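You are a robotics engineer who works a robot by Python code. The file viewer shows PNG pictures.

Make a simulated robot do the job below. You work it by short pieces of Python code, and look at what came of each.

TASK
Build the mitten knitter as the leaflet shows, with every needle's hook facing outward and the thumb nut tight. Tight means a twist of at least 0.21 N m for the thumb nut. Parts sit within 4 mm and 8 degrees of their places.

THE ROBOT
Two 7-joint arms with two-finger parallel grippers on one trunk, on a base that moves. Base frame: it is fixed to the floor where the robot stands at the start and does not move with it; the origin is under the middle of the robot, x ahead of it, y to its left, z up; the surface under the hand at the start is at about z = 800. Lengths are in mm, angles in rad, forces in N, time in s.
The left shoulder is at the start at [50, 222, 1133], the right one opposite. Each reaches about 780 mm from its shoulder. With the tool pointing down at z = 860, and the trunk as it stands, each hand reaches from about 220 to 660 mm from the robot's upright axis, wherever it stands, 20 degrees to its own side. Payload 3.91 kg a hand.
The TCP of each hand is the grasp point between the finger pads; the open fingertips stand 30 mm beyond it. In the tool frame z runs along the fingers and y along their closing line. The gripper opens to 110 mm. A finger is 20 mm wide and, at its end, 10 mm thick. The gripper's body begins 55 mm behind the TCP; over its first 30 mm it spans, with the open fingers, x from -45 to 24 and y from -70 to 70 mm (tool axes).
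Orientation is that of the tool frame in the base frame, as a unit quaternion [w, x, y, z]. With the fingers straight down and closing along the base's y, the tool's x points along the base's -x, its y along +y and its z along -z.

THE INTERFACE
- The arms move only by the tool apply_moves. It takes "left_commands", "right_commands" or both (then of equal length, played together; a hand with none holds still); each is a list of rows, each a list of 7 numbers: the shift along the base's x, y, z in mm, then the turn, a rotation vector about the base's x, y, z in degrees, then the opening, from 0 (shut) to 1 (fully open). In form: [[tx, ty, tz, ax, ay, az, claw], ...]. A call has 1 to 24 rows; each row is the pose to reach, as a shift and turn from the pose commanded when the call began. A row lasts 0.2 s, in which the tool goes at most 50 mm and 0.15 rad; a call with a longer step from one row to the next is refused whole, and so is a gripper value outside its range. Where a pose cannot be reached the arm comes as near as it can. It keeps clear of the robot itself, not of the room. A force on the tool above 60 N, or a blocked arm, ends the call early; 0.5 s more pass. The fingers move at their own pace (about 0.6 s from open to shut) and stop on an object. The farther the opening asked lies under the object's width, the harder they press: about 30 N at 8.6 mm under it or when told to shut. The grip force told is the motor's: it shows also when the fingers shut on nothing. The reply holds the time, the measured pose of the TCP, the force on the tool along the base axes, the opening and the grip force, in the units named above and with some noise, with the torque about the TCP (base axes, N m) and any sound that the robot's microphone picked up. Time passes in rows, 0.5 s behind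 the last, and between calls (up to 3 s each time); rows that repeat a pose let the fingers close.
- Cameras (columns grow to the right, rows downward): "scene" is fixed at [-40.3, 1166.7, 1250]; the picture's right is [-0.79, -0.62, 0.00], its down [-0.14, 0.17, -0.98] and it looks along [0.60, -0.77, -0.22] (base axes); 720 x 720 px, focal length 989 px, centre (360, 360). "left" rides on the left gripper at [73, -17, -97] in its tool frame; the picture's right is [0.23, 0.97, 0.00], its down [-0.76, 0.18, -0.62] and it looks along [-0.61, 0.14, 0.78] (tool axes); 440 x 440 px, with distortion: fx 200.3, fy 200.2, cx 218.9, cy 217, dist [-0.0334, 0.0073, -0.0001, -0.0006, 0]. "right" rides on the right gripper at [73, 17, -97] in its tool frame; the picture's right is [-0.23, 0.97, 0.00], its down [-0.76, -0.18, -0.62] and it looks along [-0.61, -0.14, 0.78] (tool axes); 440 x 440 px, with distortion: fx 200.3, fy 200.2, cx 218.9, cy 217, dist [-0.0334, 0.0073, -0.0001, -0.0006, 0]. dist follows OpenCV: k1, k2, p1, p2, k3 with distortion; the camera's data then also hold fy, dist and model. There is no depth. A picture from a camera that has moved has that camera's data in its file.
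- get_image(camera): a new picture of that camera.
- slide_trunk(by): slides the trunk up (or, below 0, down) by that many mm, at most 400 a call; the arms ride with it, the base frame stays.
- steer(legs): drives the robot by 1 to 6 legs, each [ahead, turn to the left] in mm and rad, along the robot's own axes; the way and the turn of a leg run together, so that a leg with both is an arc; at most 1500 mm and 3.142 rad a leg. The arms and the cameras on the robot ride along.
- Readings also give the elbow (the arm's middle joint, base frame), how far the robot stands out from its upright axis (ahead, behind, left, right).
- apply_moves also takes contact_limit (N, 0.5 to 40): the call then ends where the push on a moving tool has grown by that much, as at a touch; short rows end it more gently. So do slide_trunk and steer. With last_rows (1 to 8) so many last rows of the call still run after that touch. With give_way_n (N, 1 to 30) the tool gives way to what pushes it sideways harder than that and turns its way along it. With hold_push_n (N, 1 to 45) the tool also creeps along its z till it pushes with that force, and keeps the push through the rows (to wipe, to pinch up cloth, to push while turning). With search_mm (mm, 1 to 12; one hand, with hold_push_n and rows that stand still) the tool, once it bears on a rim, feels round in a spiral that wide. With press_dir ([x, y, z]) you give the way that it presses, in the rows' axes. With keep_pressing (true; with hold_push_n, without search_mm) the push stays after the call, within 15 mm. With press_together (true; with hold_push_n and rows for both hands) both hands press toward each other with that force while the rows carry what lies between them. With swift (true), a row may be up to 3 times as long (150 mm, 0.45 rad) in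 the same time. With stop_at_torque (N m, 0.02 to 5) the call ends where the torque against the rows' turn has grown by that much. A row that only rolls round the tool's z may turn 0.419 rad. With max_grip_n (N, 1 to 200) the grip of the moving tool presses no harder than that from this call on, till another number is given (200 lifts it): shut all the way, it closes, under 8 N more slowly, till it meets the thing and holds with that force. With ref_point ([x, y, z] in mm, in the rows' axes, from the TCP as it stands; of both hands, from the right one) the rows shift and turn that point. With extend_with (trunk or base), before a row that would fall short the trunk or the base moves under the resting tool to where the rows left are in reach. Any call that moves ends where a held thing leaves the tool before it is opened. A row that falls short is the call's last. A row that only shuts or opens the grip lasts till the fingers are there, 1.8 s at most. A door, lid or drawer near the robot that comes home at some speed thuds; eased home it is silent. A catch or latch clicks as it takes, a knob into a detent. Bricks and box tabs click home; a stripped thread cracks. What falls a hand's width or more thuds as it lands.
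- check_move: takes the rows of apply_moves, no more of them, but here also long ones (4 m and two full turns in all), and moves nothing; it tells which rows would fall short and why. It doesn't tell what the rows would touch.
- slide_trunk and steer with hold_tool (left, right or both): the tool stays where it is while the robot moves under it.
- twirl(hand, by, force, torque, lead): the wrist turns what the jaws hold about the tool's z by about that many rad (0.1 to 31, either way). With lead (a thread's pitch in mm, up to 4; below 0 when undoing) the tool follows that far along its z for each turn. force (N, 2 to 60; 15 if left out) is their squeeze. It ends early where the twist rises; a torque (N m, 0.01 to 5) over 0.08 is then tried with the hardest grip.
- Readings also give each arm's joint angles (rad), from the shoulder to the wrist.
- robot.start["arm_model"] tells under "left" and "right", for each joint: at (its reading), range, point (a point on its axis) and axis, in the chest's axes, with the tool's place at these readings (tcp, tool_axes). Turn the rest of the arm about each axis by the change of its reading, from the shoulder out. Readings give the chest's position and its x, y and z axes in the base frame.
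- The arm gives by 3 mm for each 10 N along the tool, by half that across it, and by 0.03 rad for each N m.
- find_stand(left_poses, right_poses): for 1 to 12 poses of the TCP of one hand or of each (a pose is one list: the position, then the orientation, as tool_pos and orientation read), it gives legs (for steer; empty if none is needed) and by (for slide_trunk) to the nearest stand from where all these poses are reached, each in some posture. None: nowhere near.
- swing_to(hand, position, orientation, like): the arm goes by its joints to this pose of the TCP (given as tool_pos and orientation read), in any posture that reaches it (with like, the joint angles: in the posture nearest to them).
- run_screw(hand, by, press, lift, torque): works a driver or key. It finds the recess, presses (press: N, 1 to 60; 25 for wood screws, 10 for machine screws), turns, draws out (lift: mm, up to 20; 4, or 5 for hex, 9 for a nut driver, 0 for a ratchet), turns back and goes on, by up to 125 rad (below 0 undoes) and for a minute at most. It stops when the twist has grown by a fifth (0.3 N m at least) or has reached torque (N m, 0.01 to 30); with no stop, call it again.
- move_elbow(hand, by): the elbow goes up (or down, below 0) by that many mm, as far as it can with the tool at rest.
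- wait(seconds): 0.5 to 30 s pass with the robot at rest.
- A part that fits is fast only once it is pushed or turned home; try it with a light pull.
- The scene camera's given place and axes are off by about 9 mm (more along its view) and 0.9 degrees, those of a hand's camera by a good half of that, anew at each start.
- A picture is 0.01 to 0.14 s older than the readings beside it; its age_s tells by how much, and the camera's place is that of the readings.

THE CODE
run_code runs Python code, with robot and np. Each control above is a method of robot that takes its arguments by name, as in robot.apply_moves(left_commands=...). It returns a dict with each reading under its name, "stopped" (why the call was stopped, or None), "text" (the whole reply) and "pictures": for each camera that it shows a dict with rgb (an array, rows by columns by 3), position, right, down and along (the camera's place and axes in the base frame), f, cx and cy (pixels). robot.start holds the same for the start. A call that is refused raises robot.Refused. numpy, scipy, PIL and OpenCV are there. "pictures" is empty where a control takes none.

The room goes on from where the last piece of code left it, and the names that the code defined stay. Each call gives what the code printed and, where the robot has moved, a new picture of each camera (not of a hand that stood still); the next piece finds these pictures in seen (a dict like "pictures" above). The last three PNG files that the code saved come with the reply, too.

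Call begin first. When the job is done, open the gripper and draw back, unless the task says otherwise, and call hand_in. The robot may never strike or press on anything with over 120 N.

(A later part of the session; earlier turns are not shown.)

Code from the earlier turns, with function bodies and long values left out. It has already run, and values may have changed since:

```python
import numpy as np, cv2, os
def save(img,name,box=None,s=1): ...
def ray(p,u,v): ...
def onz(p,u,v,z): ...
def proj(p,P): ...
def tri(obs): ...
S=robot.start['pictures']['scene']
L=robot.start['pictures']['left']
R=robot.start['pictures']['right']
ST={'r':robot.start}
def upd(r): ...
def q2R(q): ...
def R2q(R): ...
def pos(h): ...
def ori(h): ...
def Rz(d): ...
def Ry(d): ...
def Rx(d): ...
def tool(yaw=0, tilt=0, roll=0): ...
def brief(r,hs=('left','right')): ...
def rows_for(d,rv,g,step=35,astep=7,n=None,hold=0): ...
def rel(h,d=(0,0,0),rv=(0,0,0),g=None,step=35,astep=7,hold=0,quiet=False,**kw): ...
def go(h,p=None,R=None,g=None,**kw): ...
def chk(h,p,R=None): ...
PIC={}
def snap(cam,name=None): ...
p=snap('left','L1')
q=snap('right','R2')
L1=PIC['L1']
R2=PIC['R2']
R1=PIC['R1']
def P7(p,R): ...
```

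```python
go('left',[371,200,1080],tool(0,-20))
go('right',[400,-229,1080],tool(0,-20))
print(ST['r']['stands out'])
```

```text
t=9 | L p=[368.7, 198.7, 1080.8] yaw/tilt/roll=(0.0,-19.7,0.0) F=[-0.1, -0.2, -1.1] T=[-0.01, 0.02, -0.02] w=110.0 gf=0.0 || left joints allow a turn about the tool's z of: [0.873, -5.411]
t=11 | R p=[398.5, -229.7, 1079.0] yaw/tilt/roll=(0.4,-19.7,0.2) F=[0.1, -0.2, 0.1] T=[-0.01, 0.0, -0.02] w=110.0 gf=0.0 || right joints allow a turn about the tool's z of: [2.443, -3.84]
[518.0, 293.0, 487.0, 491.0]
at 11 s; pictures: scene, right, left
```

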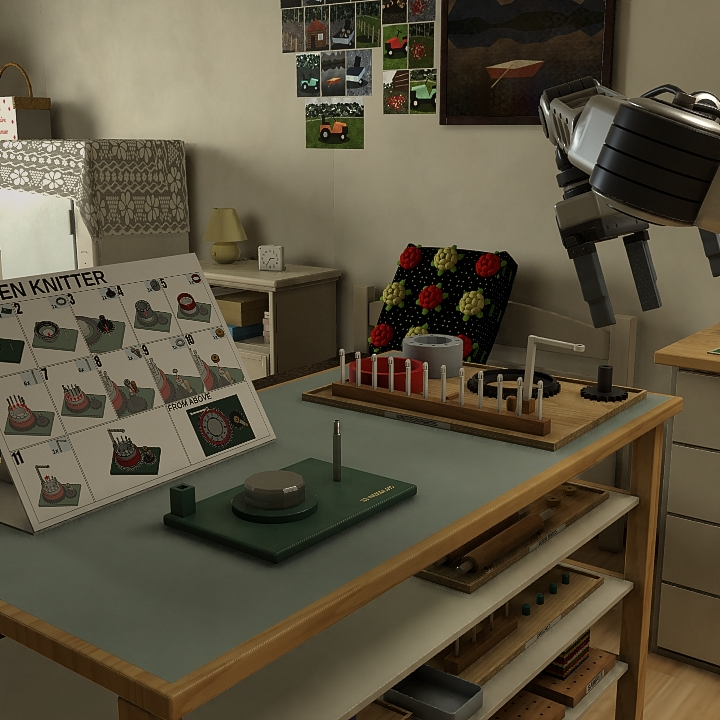

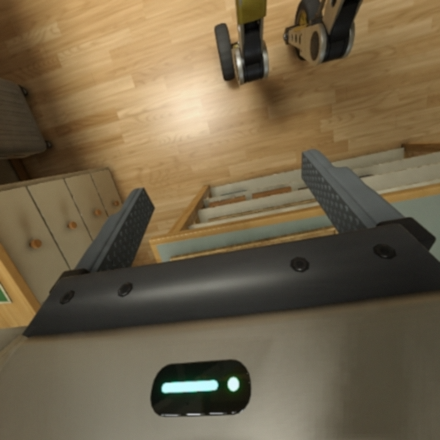

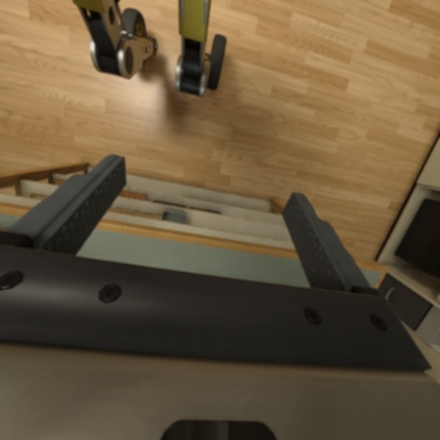

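```python
go('left',[371,200,1080],tool(0,0))
go('right',[400,-229,1080],tool(0,0))
r=upd(robot.steer(legs=[[220,0]]));print(r['text'])
```

```text
t=12 | L p=[370.9, 200.9, 1079.7] yaw/tilt/roll=(0.0,0.2,-0.2) F=[0.0, 1.7, 0.3] T=[0.0, -0.02, 0.02] w=110.0 gf=0.1 || left joints allow a turn about the tool's z of: [1.047, -5.236]
t=13 | R p=[400.6, -229.2, 1079.8] yaw/tilt/roll=(-0.2,0.3,0.0) F=[0.1, 0.2, -1.0] T=[0.04, 0.0, 0.01] w=110.0 gf=0.0 || right joints allow a turn about the tool's z of: [2.094, -4.014]
time_s: 15.3
left_tool_pos: [587.2, 199.2, 1077.7]
left_orientation: [-0.001, -0.001, 1.0, -0.002]
left_wrist_force: [0.2, -0.1, 0.1]
left_torque: [-0.02, 0.04, 0.01]
left_gripper_width: 110.0
left_gripper_force: 0.1
left_joint angles: [2.049, 0.916, -1.669, 2.005, -1.185, 1.702, -2.04]
left_elbow: [440.8, 447.1, 1221.9]
right_tool_pos: [616.8, -229.2, 1080.1]
right_orientation: [0.002, 0.001, 1.0, 0.001]
right_wrist_force: [0.3, 0.0, 0.1]
right_torque: [0.01, 0.0, 0.03]
right_gripper_width: 110.0
right_gripper_force: 0.0
right_joint angles: [2.084, 0.935, -1.747, 1.89, 1.93, -1.702, 0.953]
right_elbow: [439.8, -449.9, 1228.6]
trunk travel left (down, up): [-376.0, 107.0]
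robot x, y, heading: [215.8, 2.0, 0.006]
stands out: [448.0, 293.0, 508.0, 516.0]
chest position: [217.6, -0.7, 1133.8]
chest axes: [[1.0, 0.0014, -0.0002], [-0.0014, 1.0, 0.0], [0.0002, 0.0, 1.0]]
at 15 s; pictures: scene, right, left
```

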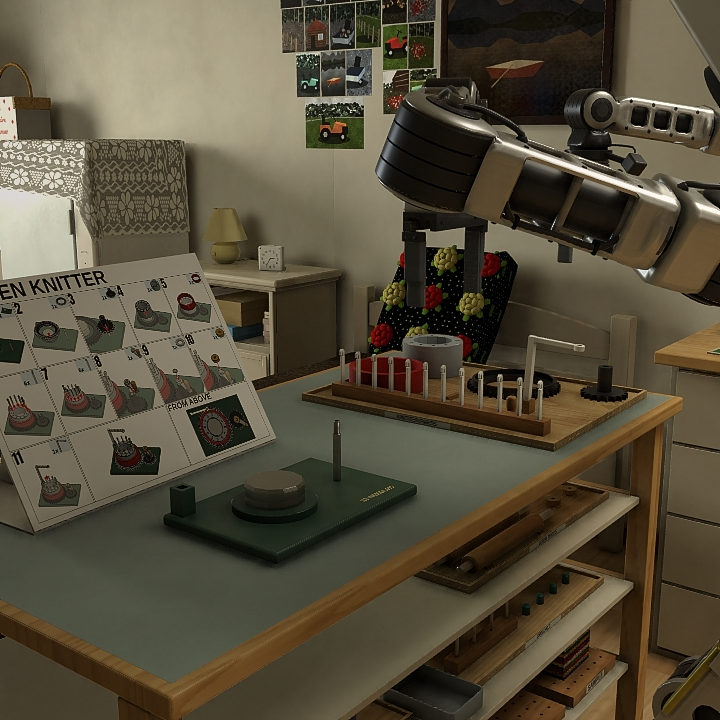

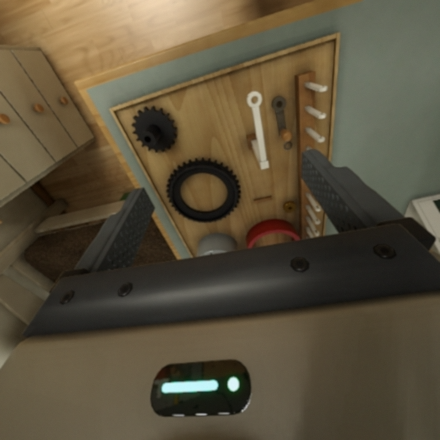

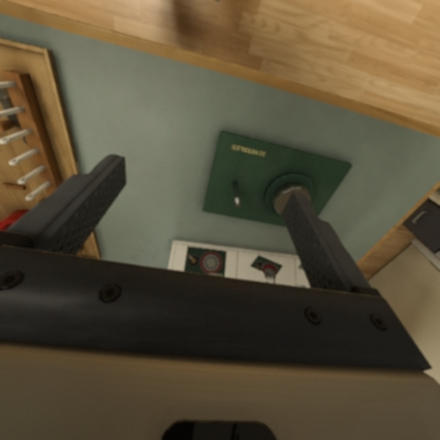

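```python
PIC['R3']=seen['right'];PIC['L2']=seen['left']
r=upd(robot.steer(legs=[[0,1.0]]));print(r['text'])
```

```text
time_s: 18.3
left_tool_pos: [260.3, 419.6, 1077.8]
left_orientation: [0.0, -0.469, 0.883, -0.002]
left_wrist_force: [-1.4, 0.2, -0.8]
left_torque: [0.02, 0.04, 0.0]
left_gripper_width: 110.0
left_gripper_force: 0.1
left_joint angles: [2.049, 0.918, -1.667, 2.005, -1.185, 1.703, -2.04]
left_elbow: [-26.7, 437.0, 1221.9]
right_tool_pos: [630.5, 203.0, 1080.0]
right_orientation: [0.001, -0.467, 0.884, 0.002]
right_wrist_force: [-0.9, -0.2, -0.6]
right_torque: [-0.01, 0.05, 0.03]
right_gripper_width: 110.0
right_gripper_force: 0.1
right_joint angles: [2.084, 0.935, -1.747, 1.892, 1.93, -1.702, 0.955]
right_elbow: [712.9, -71.7, 1222.7]
trunk travel left (down, up): [-376.0, 107.0]
robot x, y, heading: [215.6, -2.2, 0.973]
stands out: [447.0, 293.0, 508.0, 516.0]
chest position: [217.6, -0.9, 1133.8]
chest axes: [[0.5622, 0.827, 0.0001], [-0.827, 0.5622, 0.0002], [0.0001, -0.0002, 1.0]]
at 18 s; pictures: scene, right, left
```

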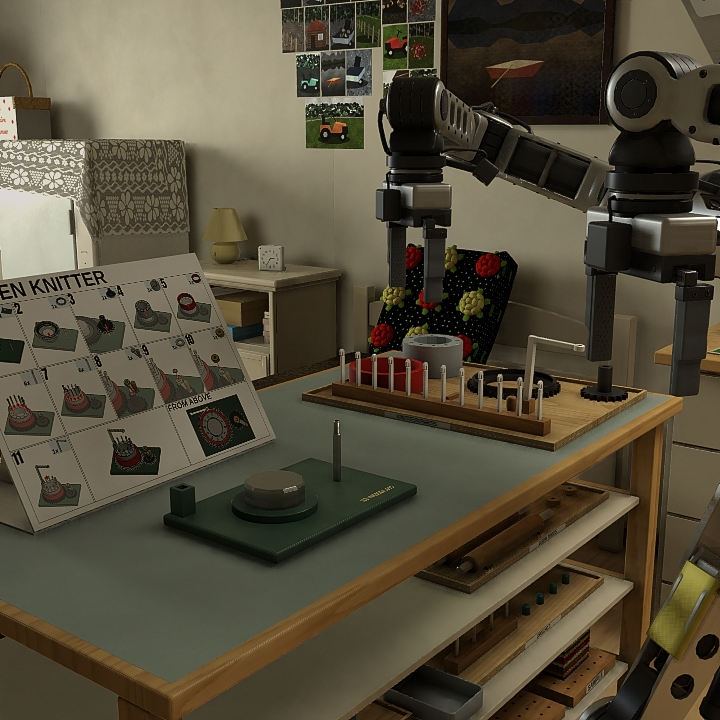

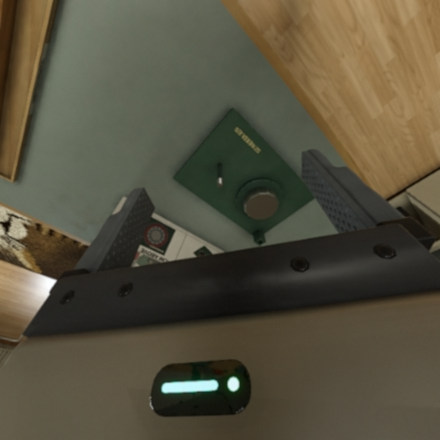

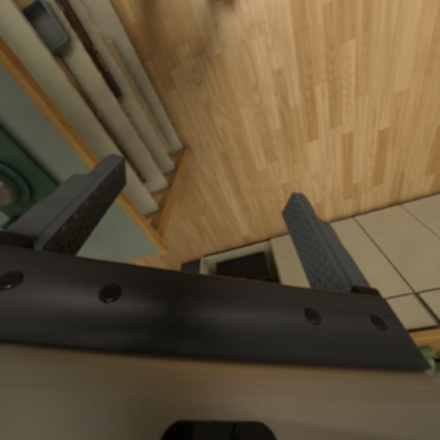

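```python
PIC['R4']=seen['right']
BL=onz(L1,327.3,109.7,800);BR=onz(L1,96.7,58.3,800)
print(tri([(L1,96.7,58.3),(PIC['L2'],173,240)]))
ex=(BR-BL)/np.linalg.norm(BR-BL)
o,d=ray(L1,279.7,245.7); t=((BL-o)@ex)/(d@ex); TL=o+t*d; print('TL',TL,np.linalg.norm(TL-BL),np.linalg.norm(BR-BL))
o,d=ray(S,195,253); t=((BR-o)@ex)/(d@ex); print('TR',o+t*d)
for P,Rr in [([830,260,930],tool(10,25)),([840,260,900],tool(10,30)),([850,380,930],tool(20,35)),([900,260,1020],tool(10,35))]:
    print(chk('right',P,Rr))
```

```text
(array([888.34, 154.12, 814.19]), [array([0.7, 2.7]), array([ 0. , -1.5])])
TL [1025.87  580.29 1065.35] 305.36296596496703 427.3055135730573
TR [1068.69  154.76 1079.29]
every row is in reach
every row is in reach
every row is in reach
every row is in reach
at 18 s; pictures: scene
```

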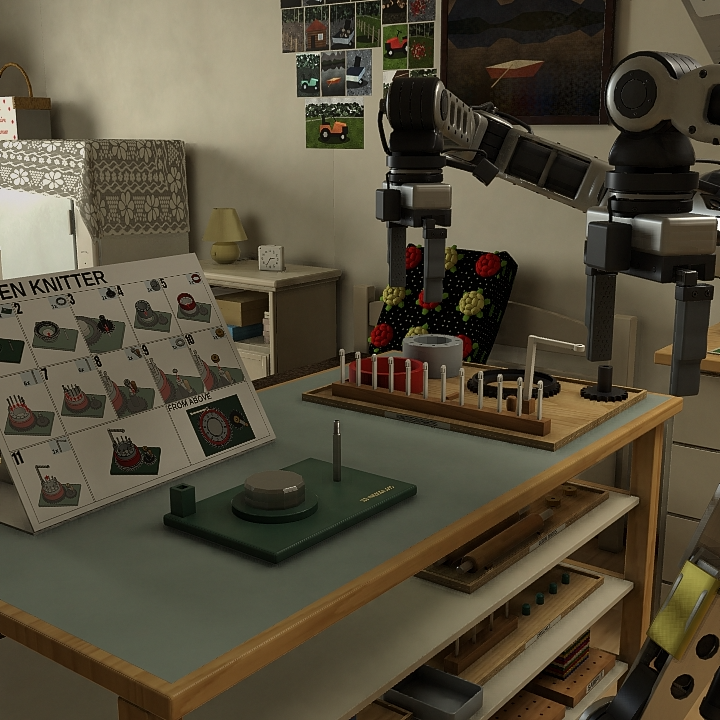

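```python
BL=np.array([872,570,803.]);BR=np.array([895,150,803.]);ex=(BR-BL)/np.linalg.norm(BR-BL)
hz=np.cross([0,0,1],ex); up=0.5*hz+0.866*np.array([0,0,1]); nn=np.cross(ex,up); print(hz,nn)
def rect(p,O,e1,e2,a0,a1,b0,b1,sc,interp=cv2.INTER_CUBIC):
    # picture right = e1, picture up = e2
    a=np.arange(a0,a1,1/sc);b=np.arange(b1,b0,-1/sc)
    A,B=np.meshgrid(a,b);P=np.array(O)+A[...,None]*np.array(e1)+B[...,None]*np.array(e2)
    uv=proj(p,P.reshape(-1,3)).reshape(A.shape+(2,)).astype(np.float32)
    return cv2.remap(np.ascontiguousarray(p['rgb']),uv[...,0],uv[...,1],interp)
def avgsnap(cam,n=3,name=None):
    ps=[snap(cam) for i in range(n)]
    p=dict(ps[-1]);p['rgb']=np.mean([q['rgb'].astype(np.float32) for q in ps],0)
    if name:PIC[name]=p
    return p
def enh(im,g=1.0,sharp=0,sig=3):
    im=im.astype(np.float32)
    if sharp: im=im+sharp*(im-cv2.GaussianBlur(im,(0,0),sig))
    hi=np.percentile(im,99.5);im=np.clip(im/hi,0,1)**g*255
    return im.astype(np.uint8)
def leafpose(s,t,dist): return BL+s*ex+t*up+dist*nn
go('right',[760,230,1040],tool(12,50))
go('right',leafpose(330,130,75),tool(12,50))
p=avgsnap('right',3,'lf1')
save(enh(rect(p,BL,ex,up,190,440,-10,210,5),0.8,1,5),'a.png')
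```

```text
[ 1.    0.05 -0.  ] [-0.86 -0.05  0.5 ]
t=21 | R p=[759.7, 228.0, 1039.7] yaw/tilt/roll=(12.2,50.1,-0.1) F=[-0.3, 0.0, 0.2] T=[-0.02, 0.0, 0.04] w=110.0 gf=0.0 || right joints allow a turn about the tool's z of: [1.222, -5.061]
t=22 | R p=[892.9, 240.2, 954.3] yaw/tilt/roll=(12.4,50.0,-0.2) F=[0.0, 0.1, 0.7] T=[-0.03, 0.01, 0.01] w=110.0 gf=0.0 || right joints allow a turn about the tool's z of: [1.396, -4.887]
at 22 s; pictures: scene, right, a.png
```

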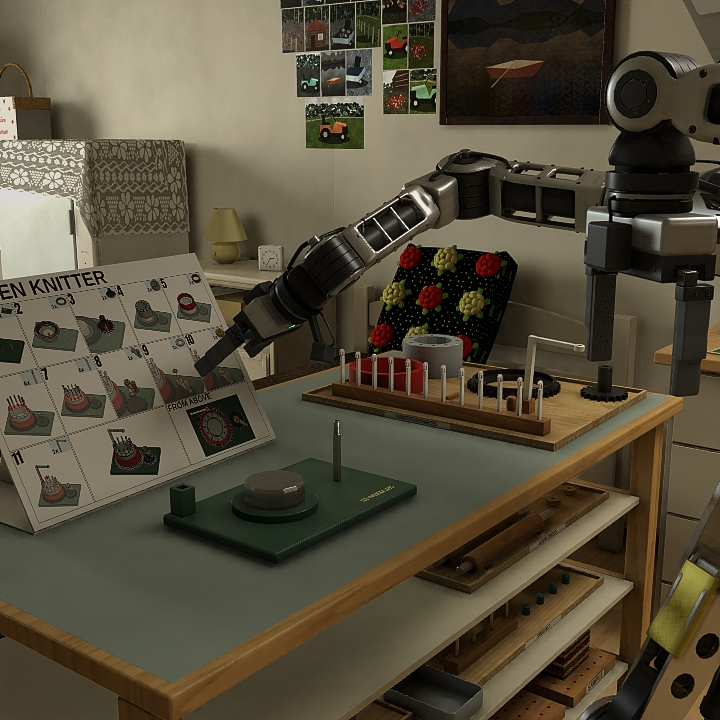

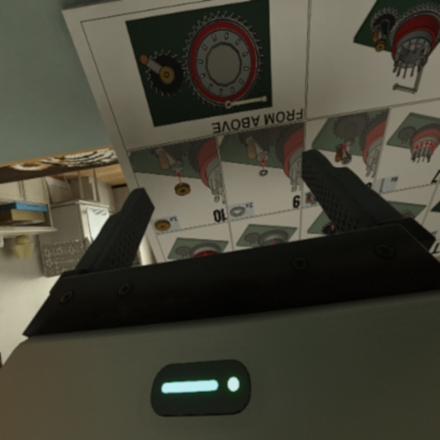

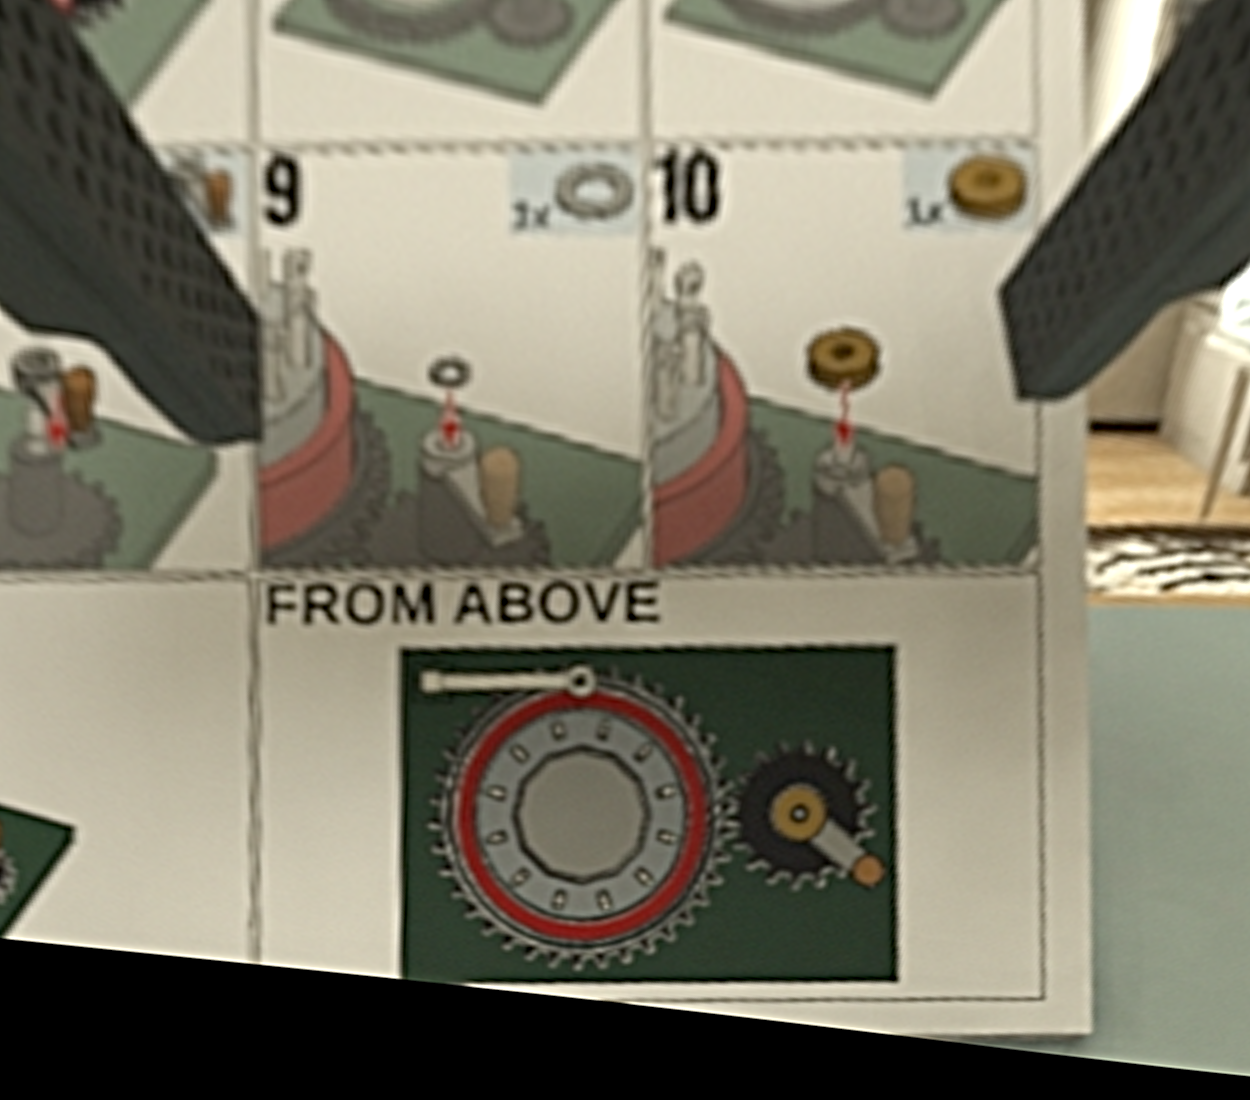

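```python
for nm,(s,t) in dict(a=(290,262),b=(150,262),c=(160,178)).items():
    P=leafpose(s,t,62);Rr=tool(18,60);c=chk('right',P,Rr);print(c)
    if 'every' not in c: continue
    go('right',P,Rr)
    p=avgsnap('right',3,'lf'+nm)
    save(enh(rect(p,BL,ex,up,s-120,s+120,t-105,t+35,6),0.8,1,5),nm+'.png')
```

```text
every row is in reach
t=24 | R p=[963.3, 285.4, 1061.2] yaw/tilt/roll=(17.1,59.7,0.6) F=[-1.2, 0.1, -0.1] T=[-0.01, -0.02, 0.03] w=110.0 gf=0.0 || right joints allow a turn about the tool's z of: [1.745, -4.538]
every row is in reach
t=25 | R p=[956.5, 421.0, 1058.7] yaw/tilt/roll=(18.0,60.3,-0.1) F=[0.1, 0.2, -0.5] T=[-0.02, -0.01, 0.0] w=110.0 gf=0.0 || right joints allow a turn about the tool's z of: [2.094, -4.014]
every row is in reach
t=26 | R p=[917.8, 412.8, 988.5] yaw/tilt/roll=(18.2,60.1,-0.1) F=[-0.2, 0.5, 0.1] T=[-0.02, 0.02, 0.03] w=110.0 gf=0.0 || right joints allow a turn about the tool's z of: [1.745, -4.538]
at 26 s; pictures: scene, right, a.png, b.png, c.png
```

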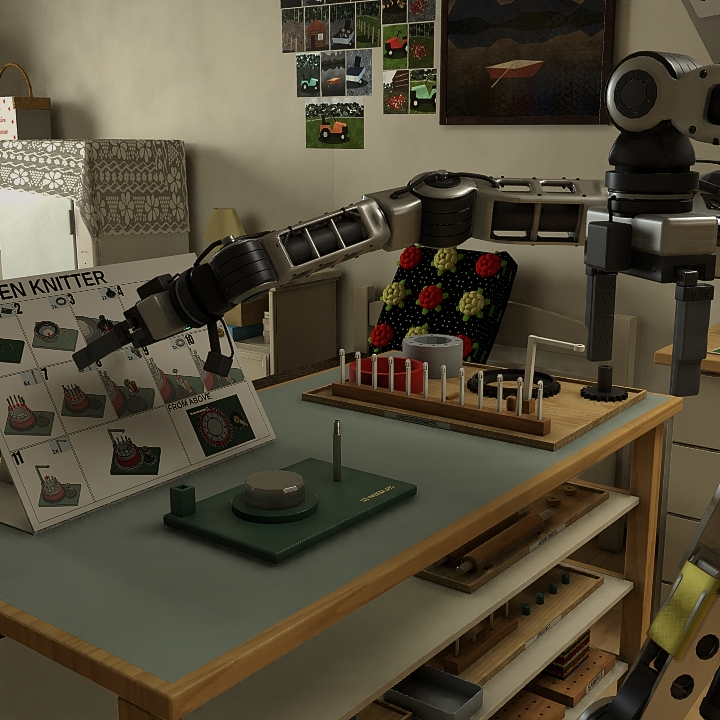

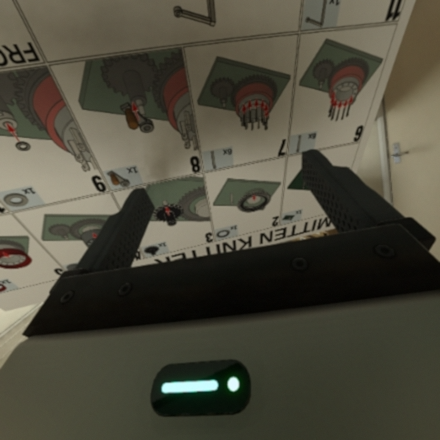

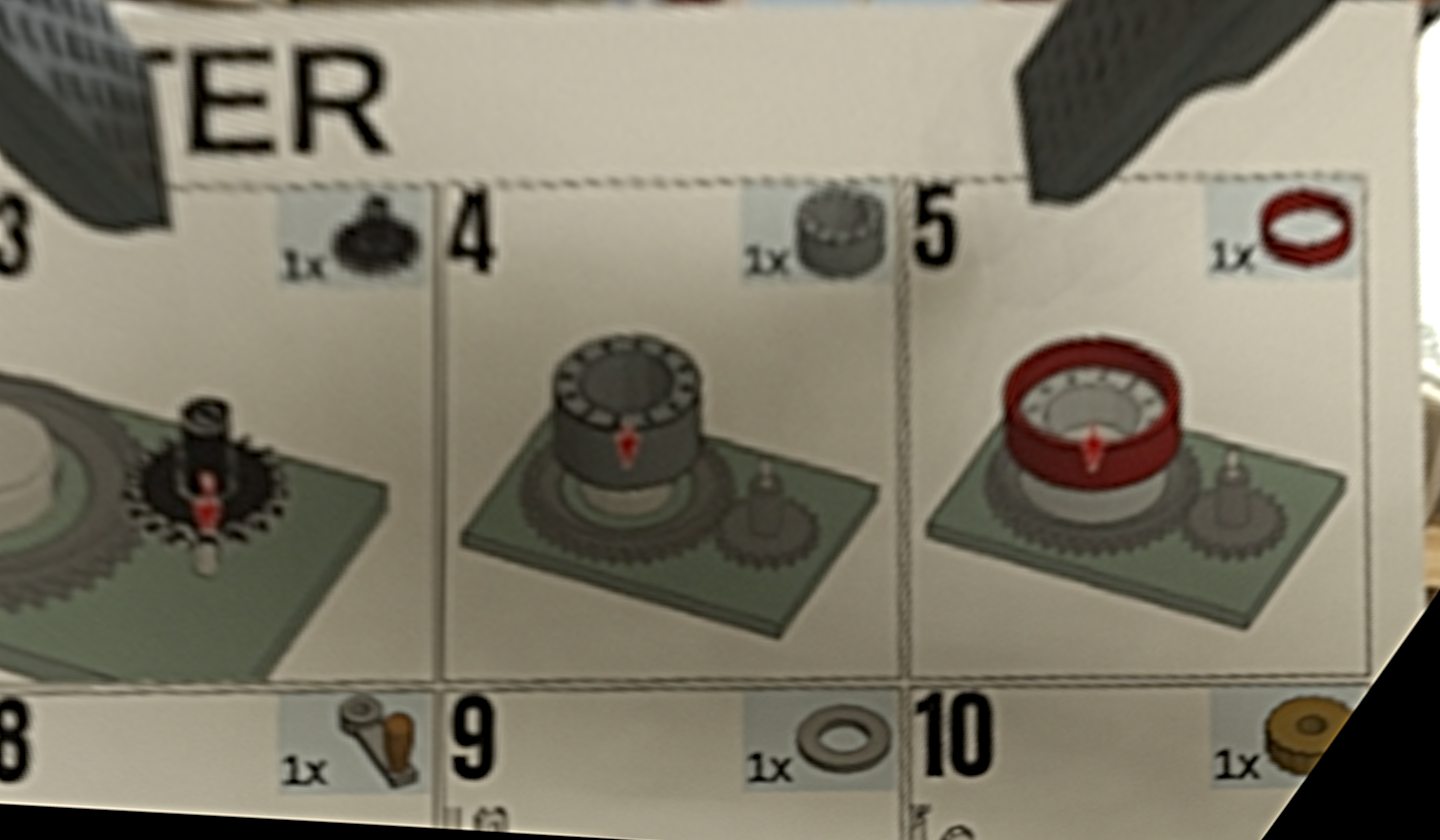

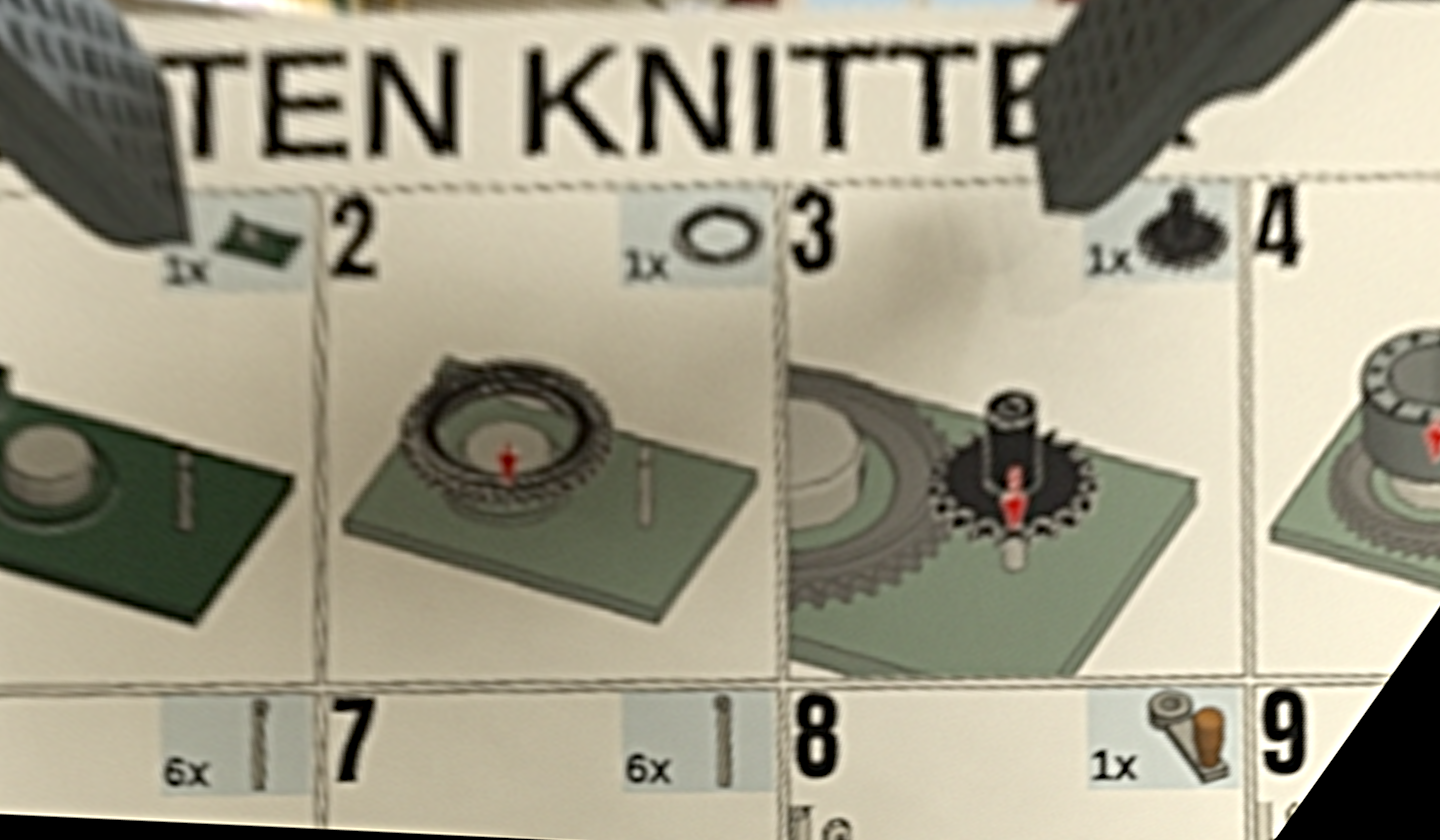

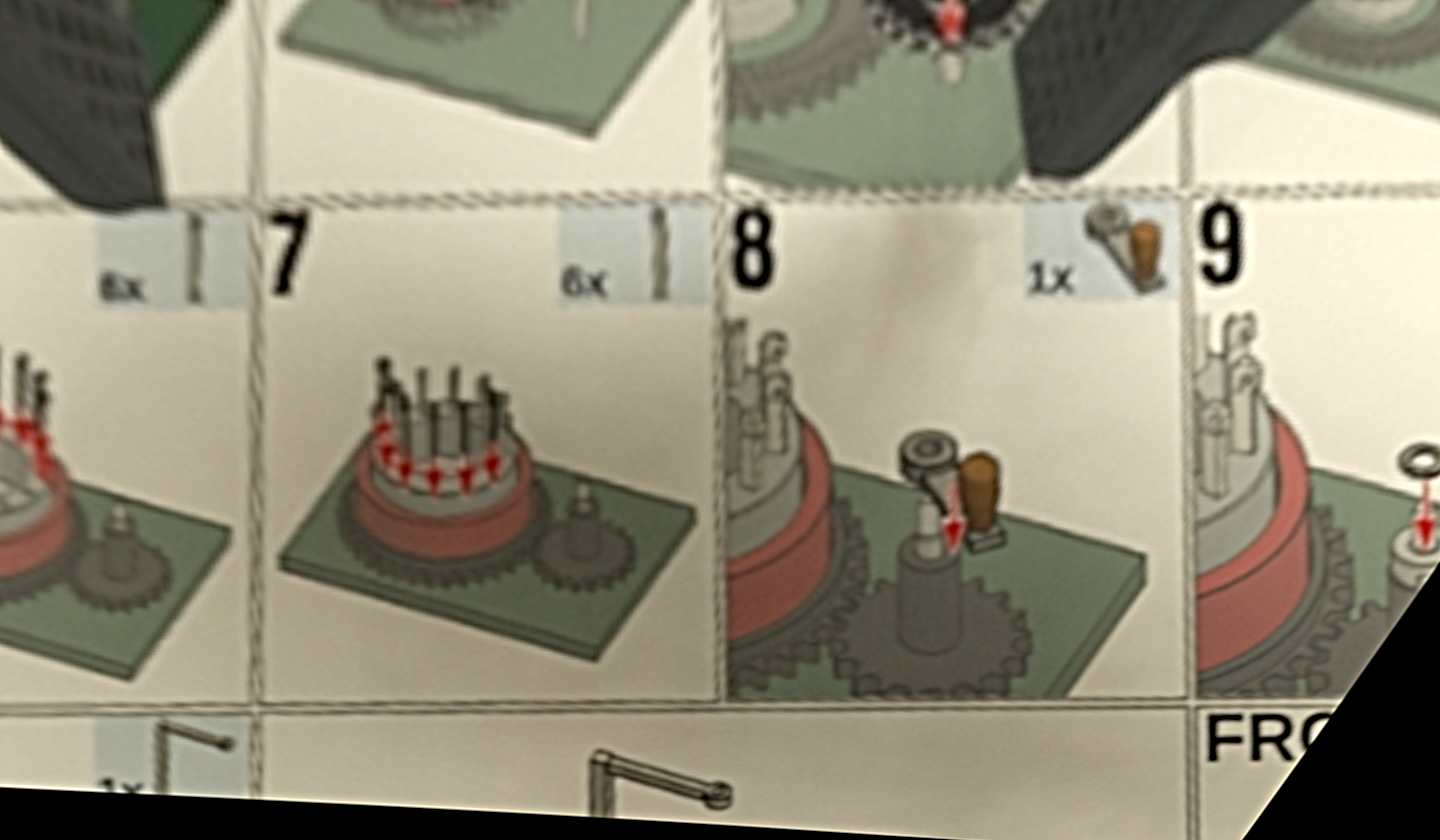

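```python
p=PIC['lfc']
save(enh(rect(p,BL,ex,up,0,170,90,185,8),0.8,1,6),'a.png')
P=leafpose(140,125,66);Rr=tool(18,50);c=chk('right',P,Rr);print(c,P)
if 'every' in c:
    go('right',P,Rr)
    p=avgsnap('right',3,'lfd')
    save(enh(rect(p,BL,ex,up,0,220,0,110,7),0.8,1,6),'b.png')
save(enh(rect(PIC['lf1'],BL,ex,up,262,378,5,88,12),0.8,1,9),'c.png')
```

```text
every row is in reach [884.99 430.5  944.25]
t=27 | R p=[883.8, 431.8, 947.6] yaw/tilt/roll=(17.8,49.7,0.4) F=[-0.1, 0.4, -0.4] T=[0.01, 0.02, 0.01] w=110.0 gf=0.1 || right joints allow a turn about the tool's z of: [1.745, -4.363]
at 27 s; pictures: scene, right, a.png, b.png, c.png
```

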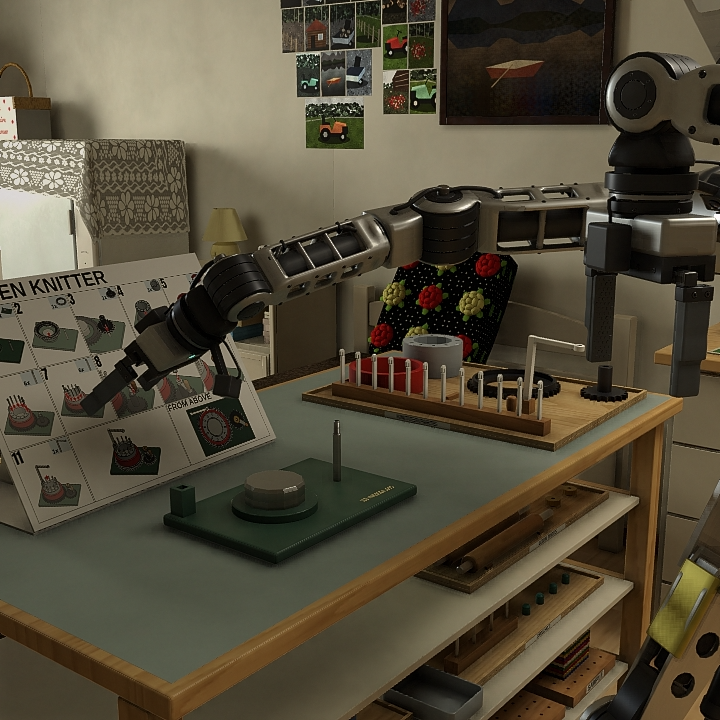

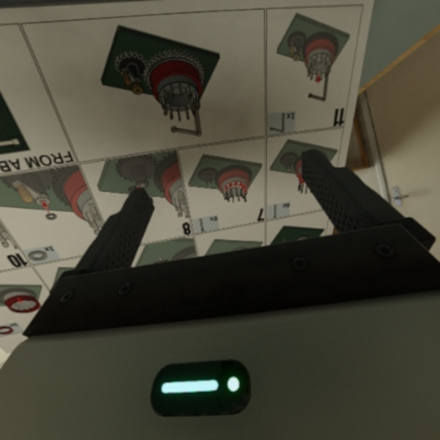

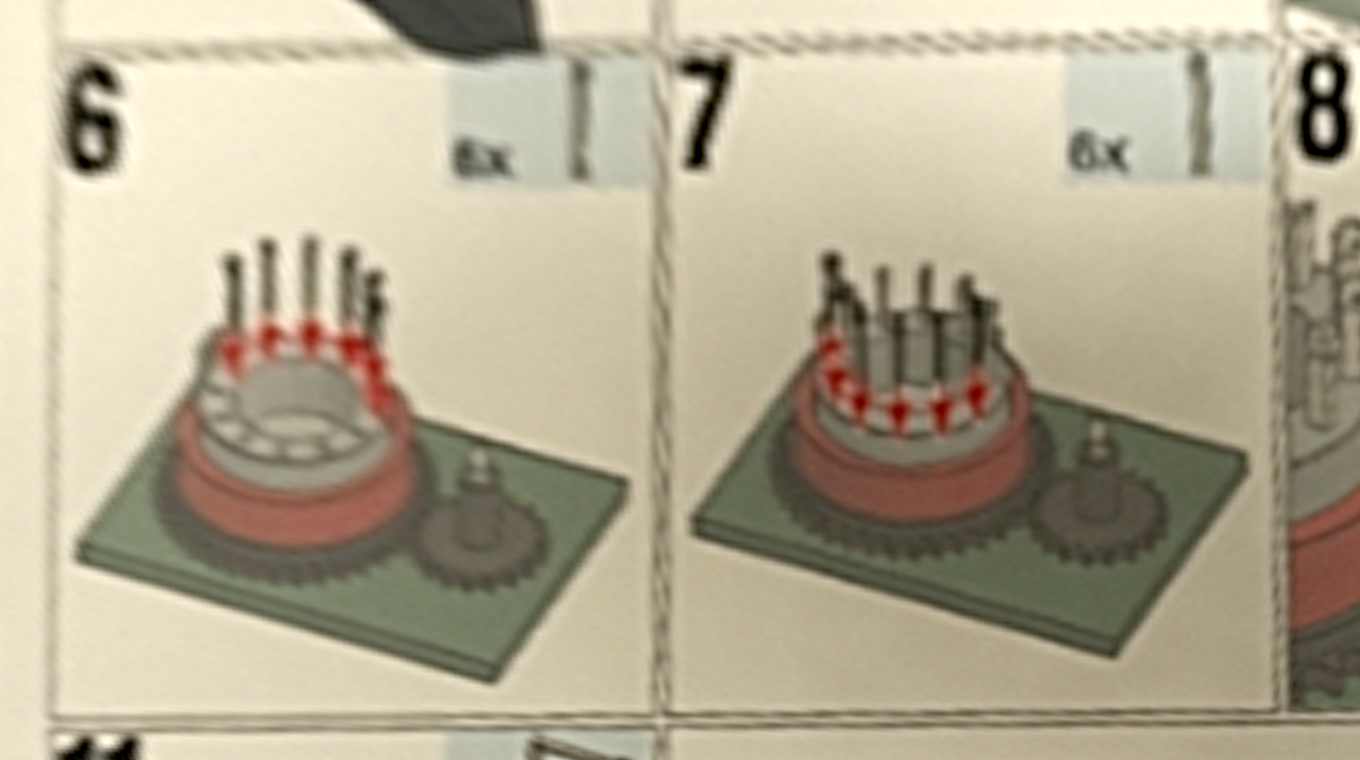

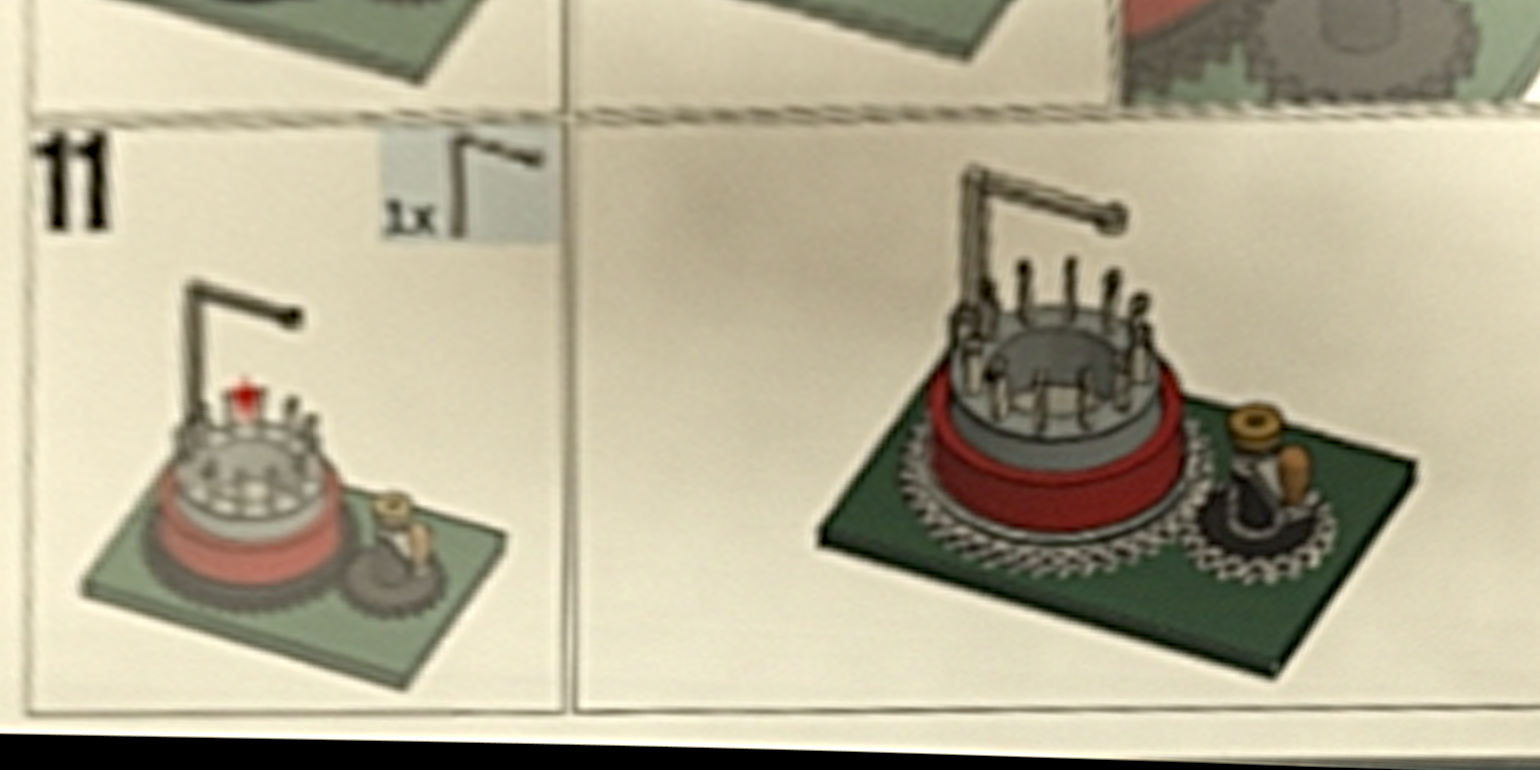

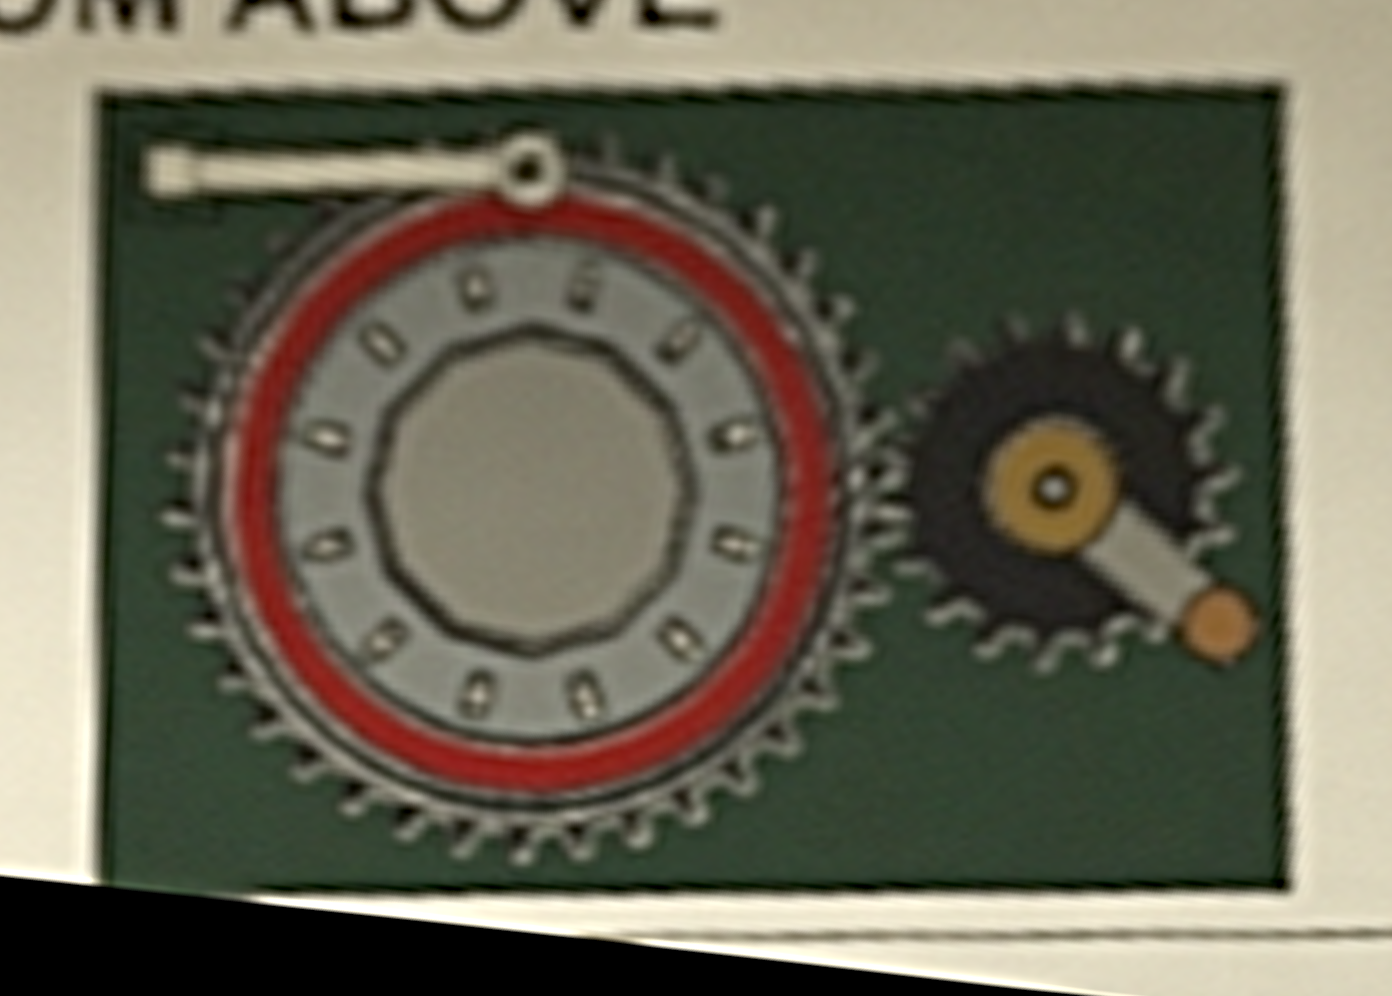

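```python
go('right',[780,380,1010],tool(30,30),quiet=True)
views=[([720,340,960],tool(30,0)),([700,330,930],tool(0,0)),([720,310,930],tool(60,0)),([700,320,930],tool(110,0)),([690,340,930],tool(-40,0)),([700,330,940],tool(-90,0)),([670,300,930],tool(40,-15)),([720,330,930],tool(40,20))]
for i,(P,Rr) in enumerate(views):
    c=chk('right',P,Rr)
    if 'every' not in c: print(i,c);continue
    go('right',P,Rr,hold=2)
    avgsnap('right',2,'B%d'%i)
def montage(ims,name,cols=3,s=1):
    h,w=ims[0].shape[:2];rows=(len(ims)+cols-1)//cols
    M=np.zeros((rows*h,cols*w,3),np.uint8)
    for i,im in enumerate(ims): M[i//cols*h:(i//cols+1)*h,i%cols*w:(i%cols+1)*w]=np.clip(im,0,255)
    save(M,name,None,s)
montage([PIC[k]['rgb'][:280] for k in PIC if k.startswith('B')],'a.png',3,1.2)
```

```text
t=30 | R p=[717.4, 339.3, 958.5] yaw/tilt/roll=(30.1,0.1,-0.0) F=[0.2, 0.3, 0.1] T=[0.01, 0.0, 0.02] w=110.0 gf=0.0 || right joints allow a turn about the tool's z of: [1.92, -4.014]
t=32 | R p=[699.7, 330.5, 929.8] yaw/tilt/roll=(-0.3,0.2,-0.2) F=[0.2, 0.4, -0.1] T=[0.01, 0.02, 0.0] w=110.0 gf=0.0 || right joints allow a turn about the tool's z of: [1.396, -4.538]
t=34 | R p=[719.3, 311.3, 928.0] yaw/tilt/roll=(60.0,-0.2,0.1) F=[-1.0, 0.5, 0.4] T=[0.0, 0.0, 0.01] w=110.0 gf=0.0 || right joints allow a turn about the tool's z of: [2.443, -3.491]
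t=36 | R p=[702.2, 318.5, 930.8] yaw/tilt/roll=(110.4,-0.1,-0.3) F=[-0.1, 0.2, -0.3] T=[-0.01, 0.0, 0.01] w=110.0 gf=0.2 || right joints allow a turn about the tool's z of: [3.142, -2.618]
t=41 | R p=[688.4, 341.6, 931.4] yaw/tilt/roll=(-40.2,-0.2,0.4) F=[-0.5, 0.1, 0.2] T=[0.0, 0.03, 0.0] w=110.0 gf=0.1 || right joints allow a turn about the tool's z of: [0.524, -5.236]
t=44 | R p=[699.5, 330.1, 939.2] yaw/tilt/roll=(-89.8,0.2,-0.2) F=[-0.1, -0.2, 0.2] T=[0.01, 0.01, -0.02] w=110.0 gf=0.1 || right joints allow a turn about the tool's z of: [0.0, -6.109]
t=48 | R p=[669.8, 298.9, 928.0] yaw/tilt/roll=(40.2,-15.2,0.3) F=[0.2, -0.2, 0.2] T=[0.01, 0.02, -0.02] w=110.0 gf=0.0 || right joints allow a turn about the tool's z of: [2.269, -3.84]
t=50 | R p=[719.7, 330.1, 930.7] yaw/tilt/roll=(39.6,20.3,-0.1) F=[0.6, -0.9, 0.1] T=[0.0, 0.0, 0.0] w=110.0 gf=0.1 || right joints allow a turn about the tool's z of: [1.745, -4.189]
at 50 s; pictures: scene, right, a.png
```

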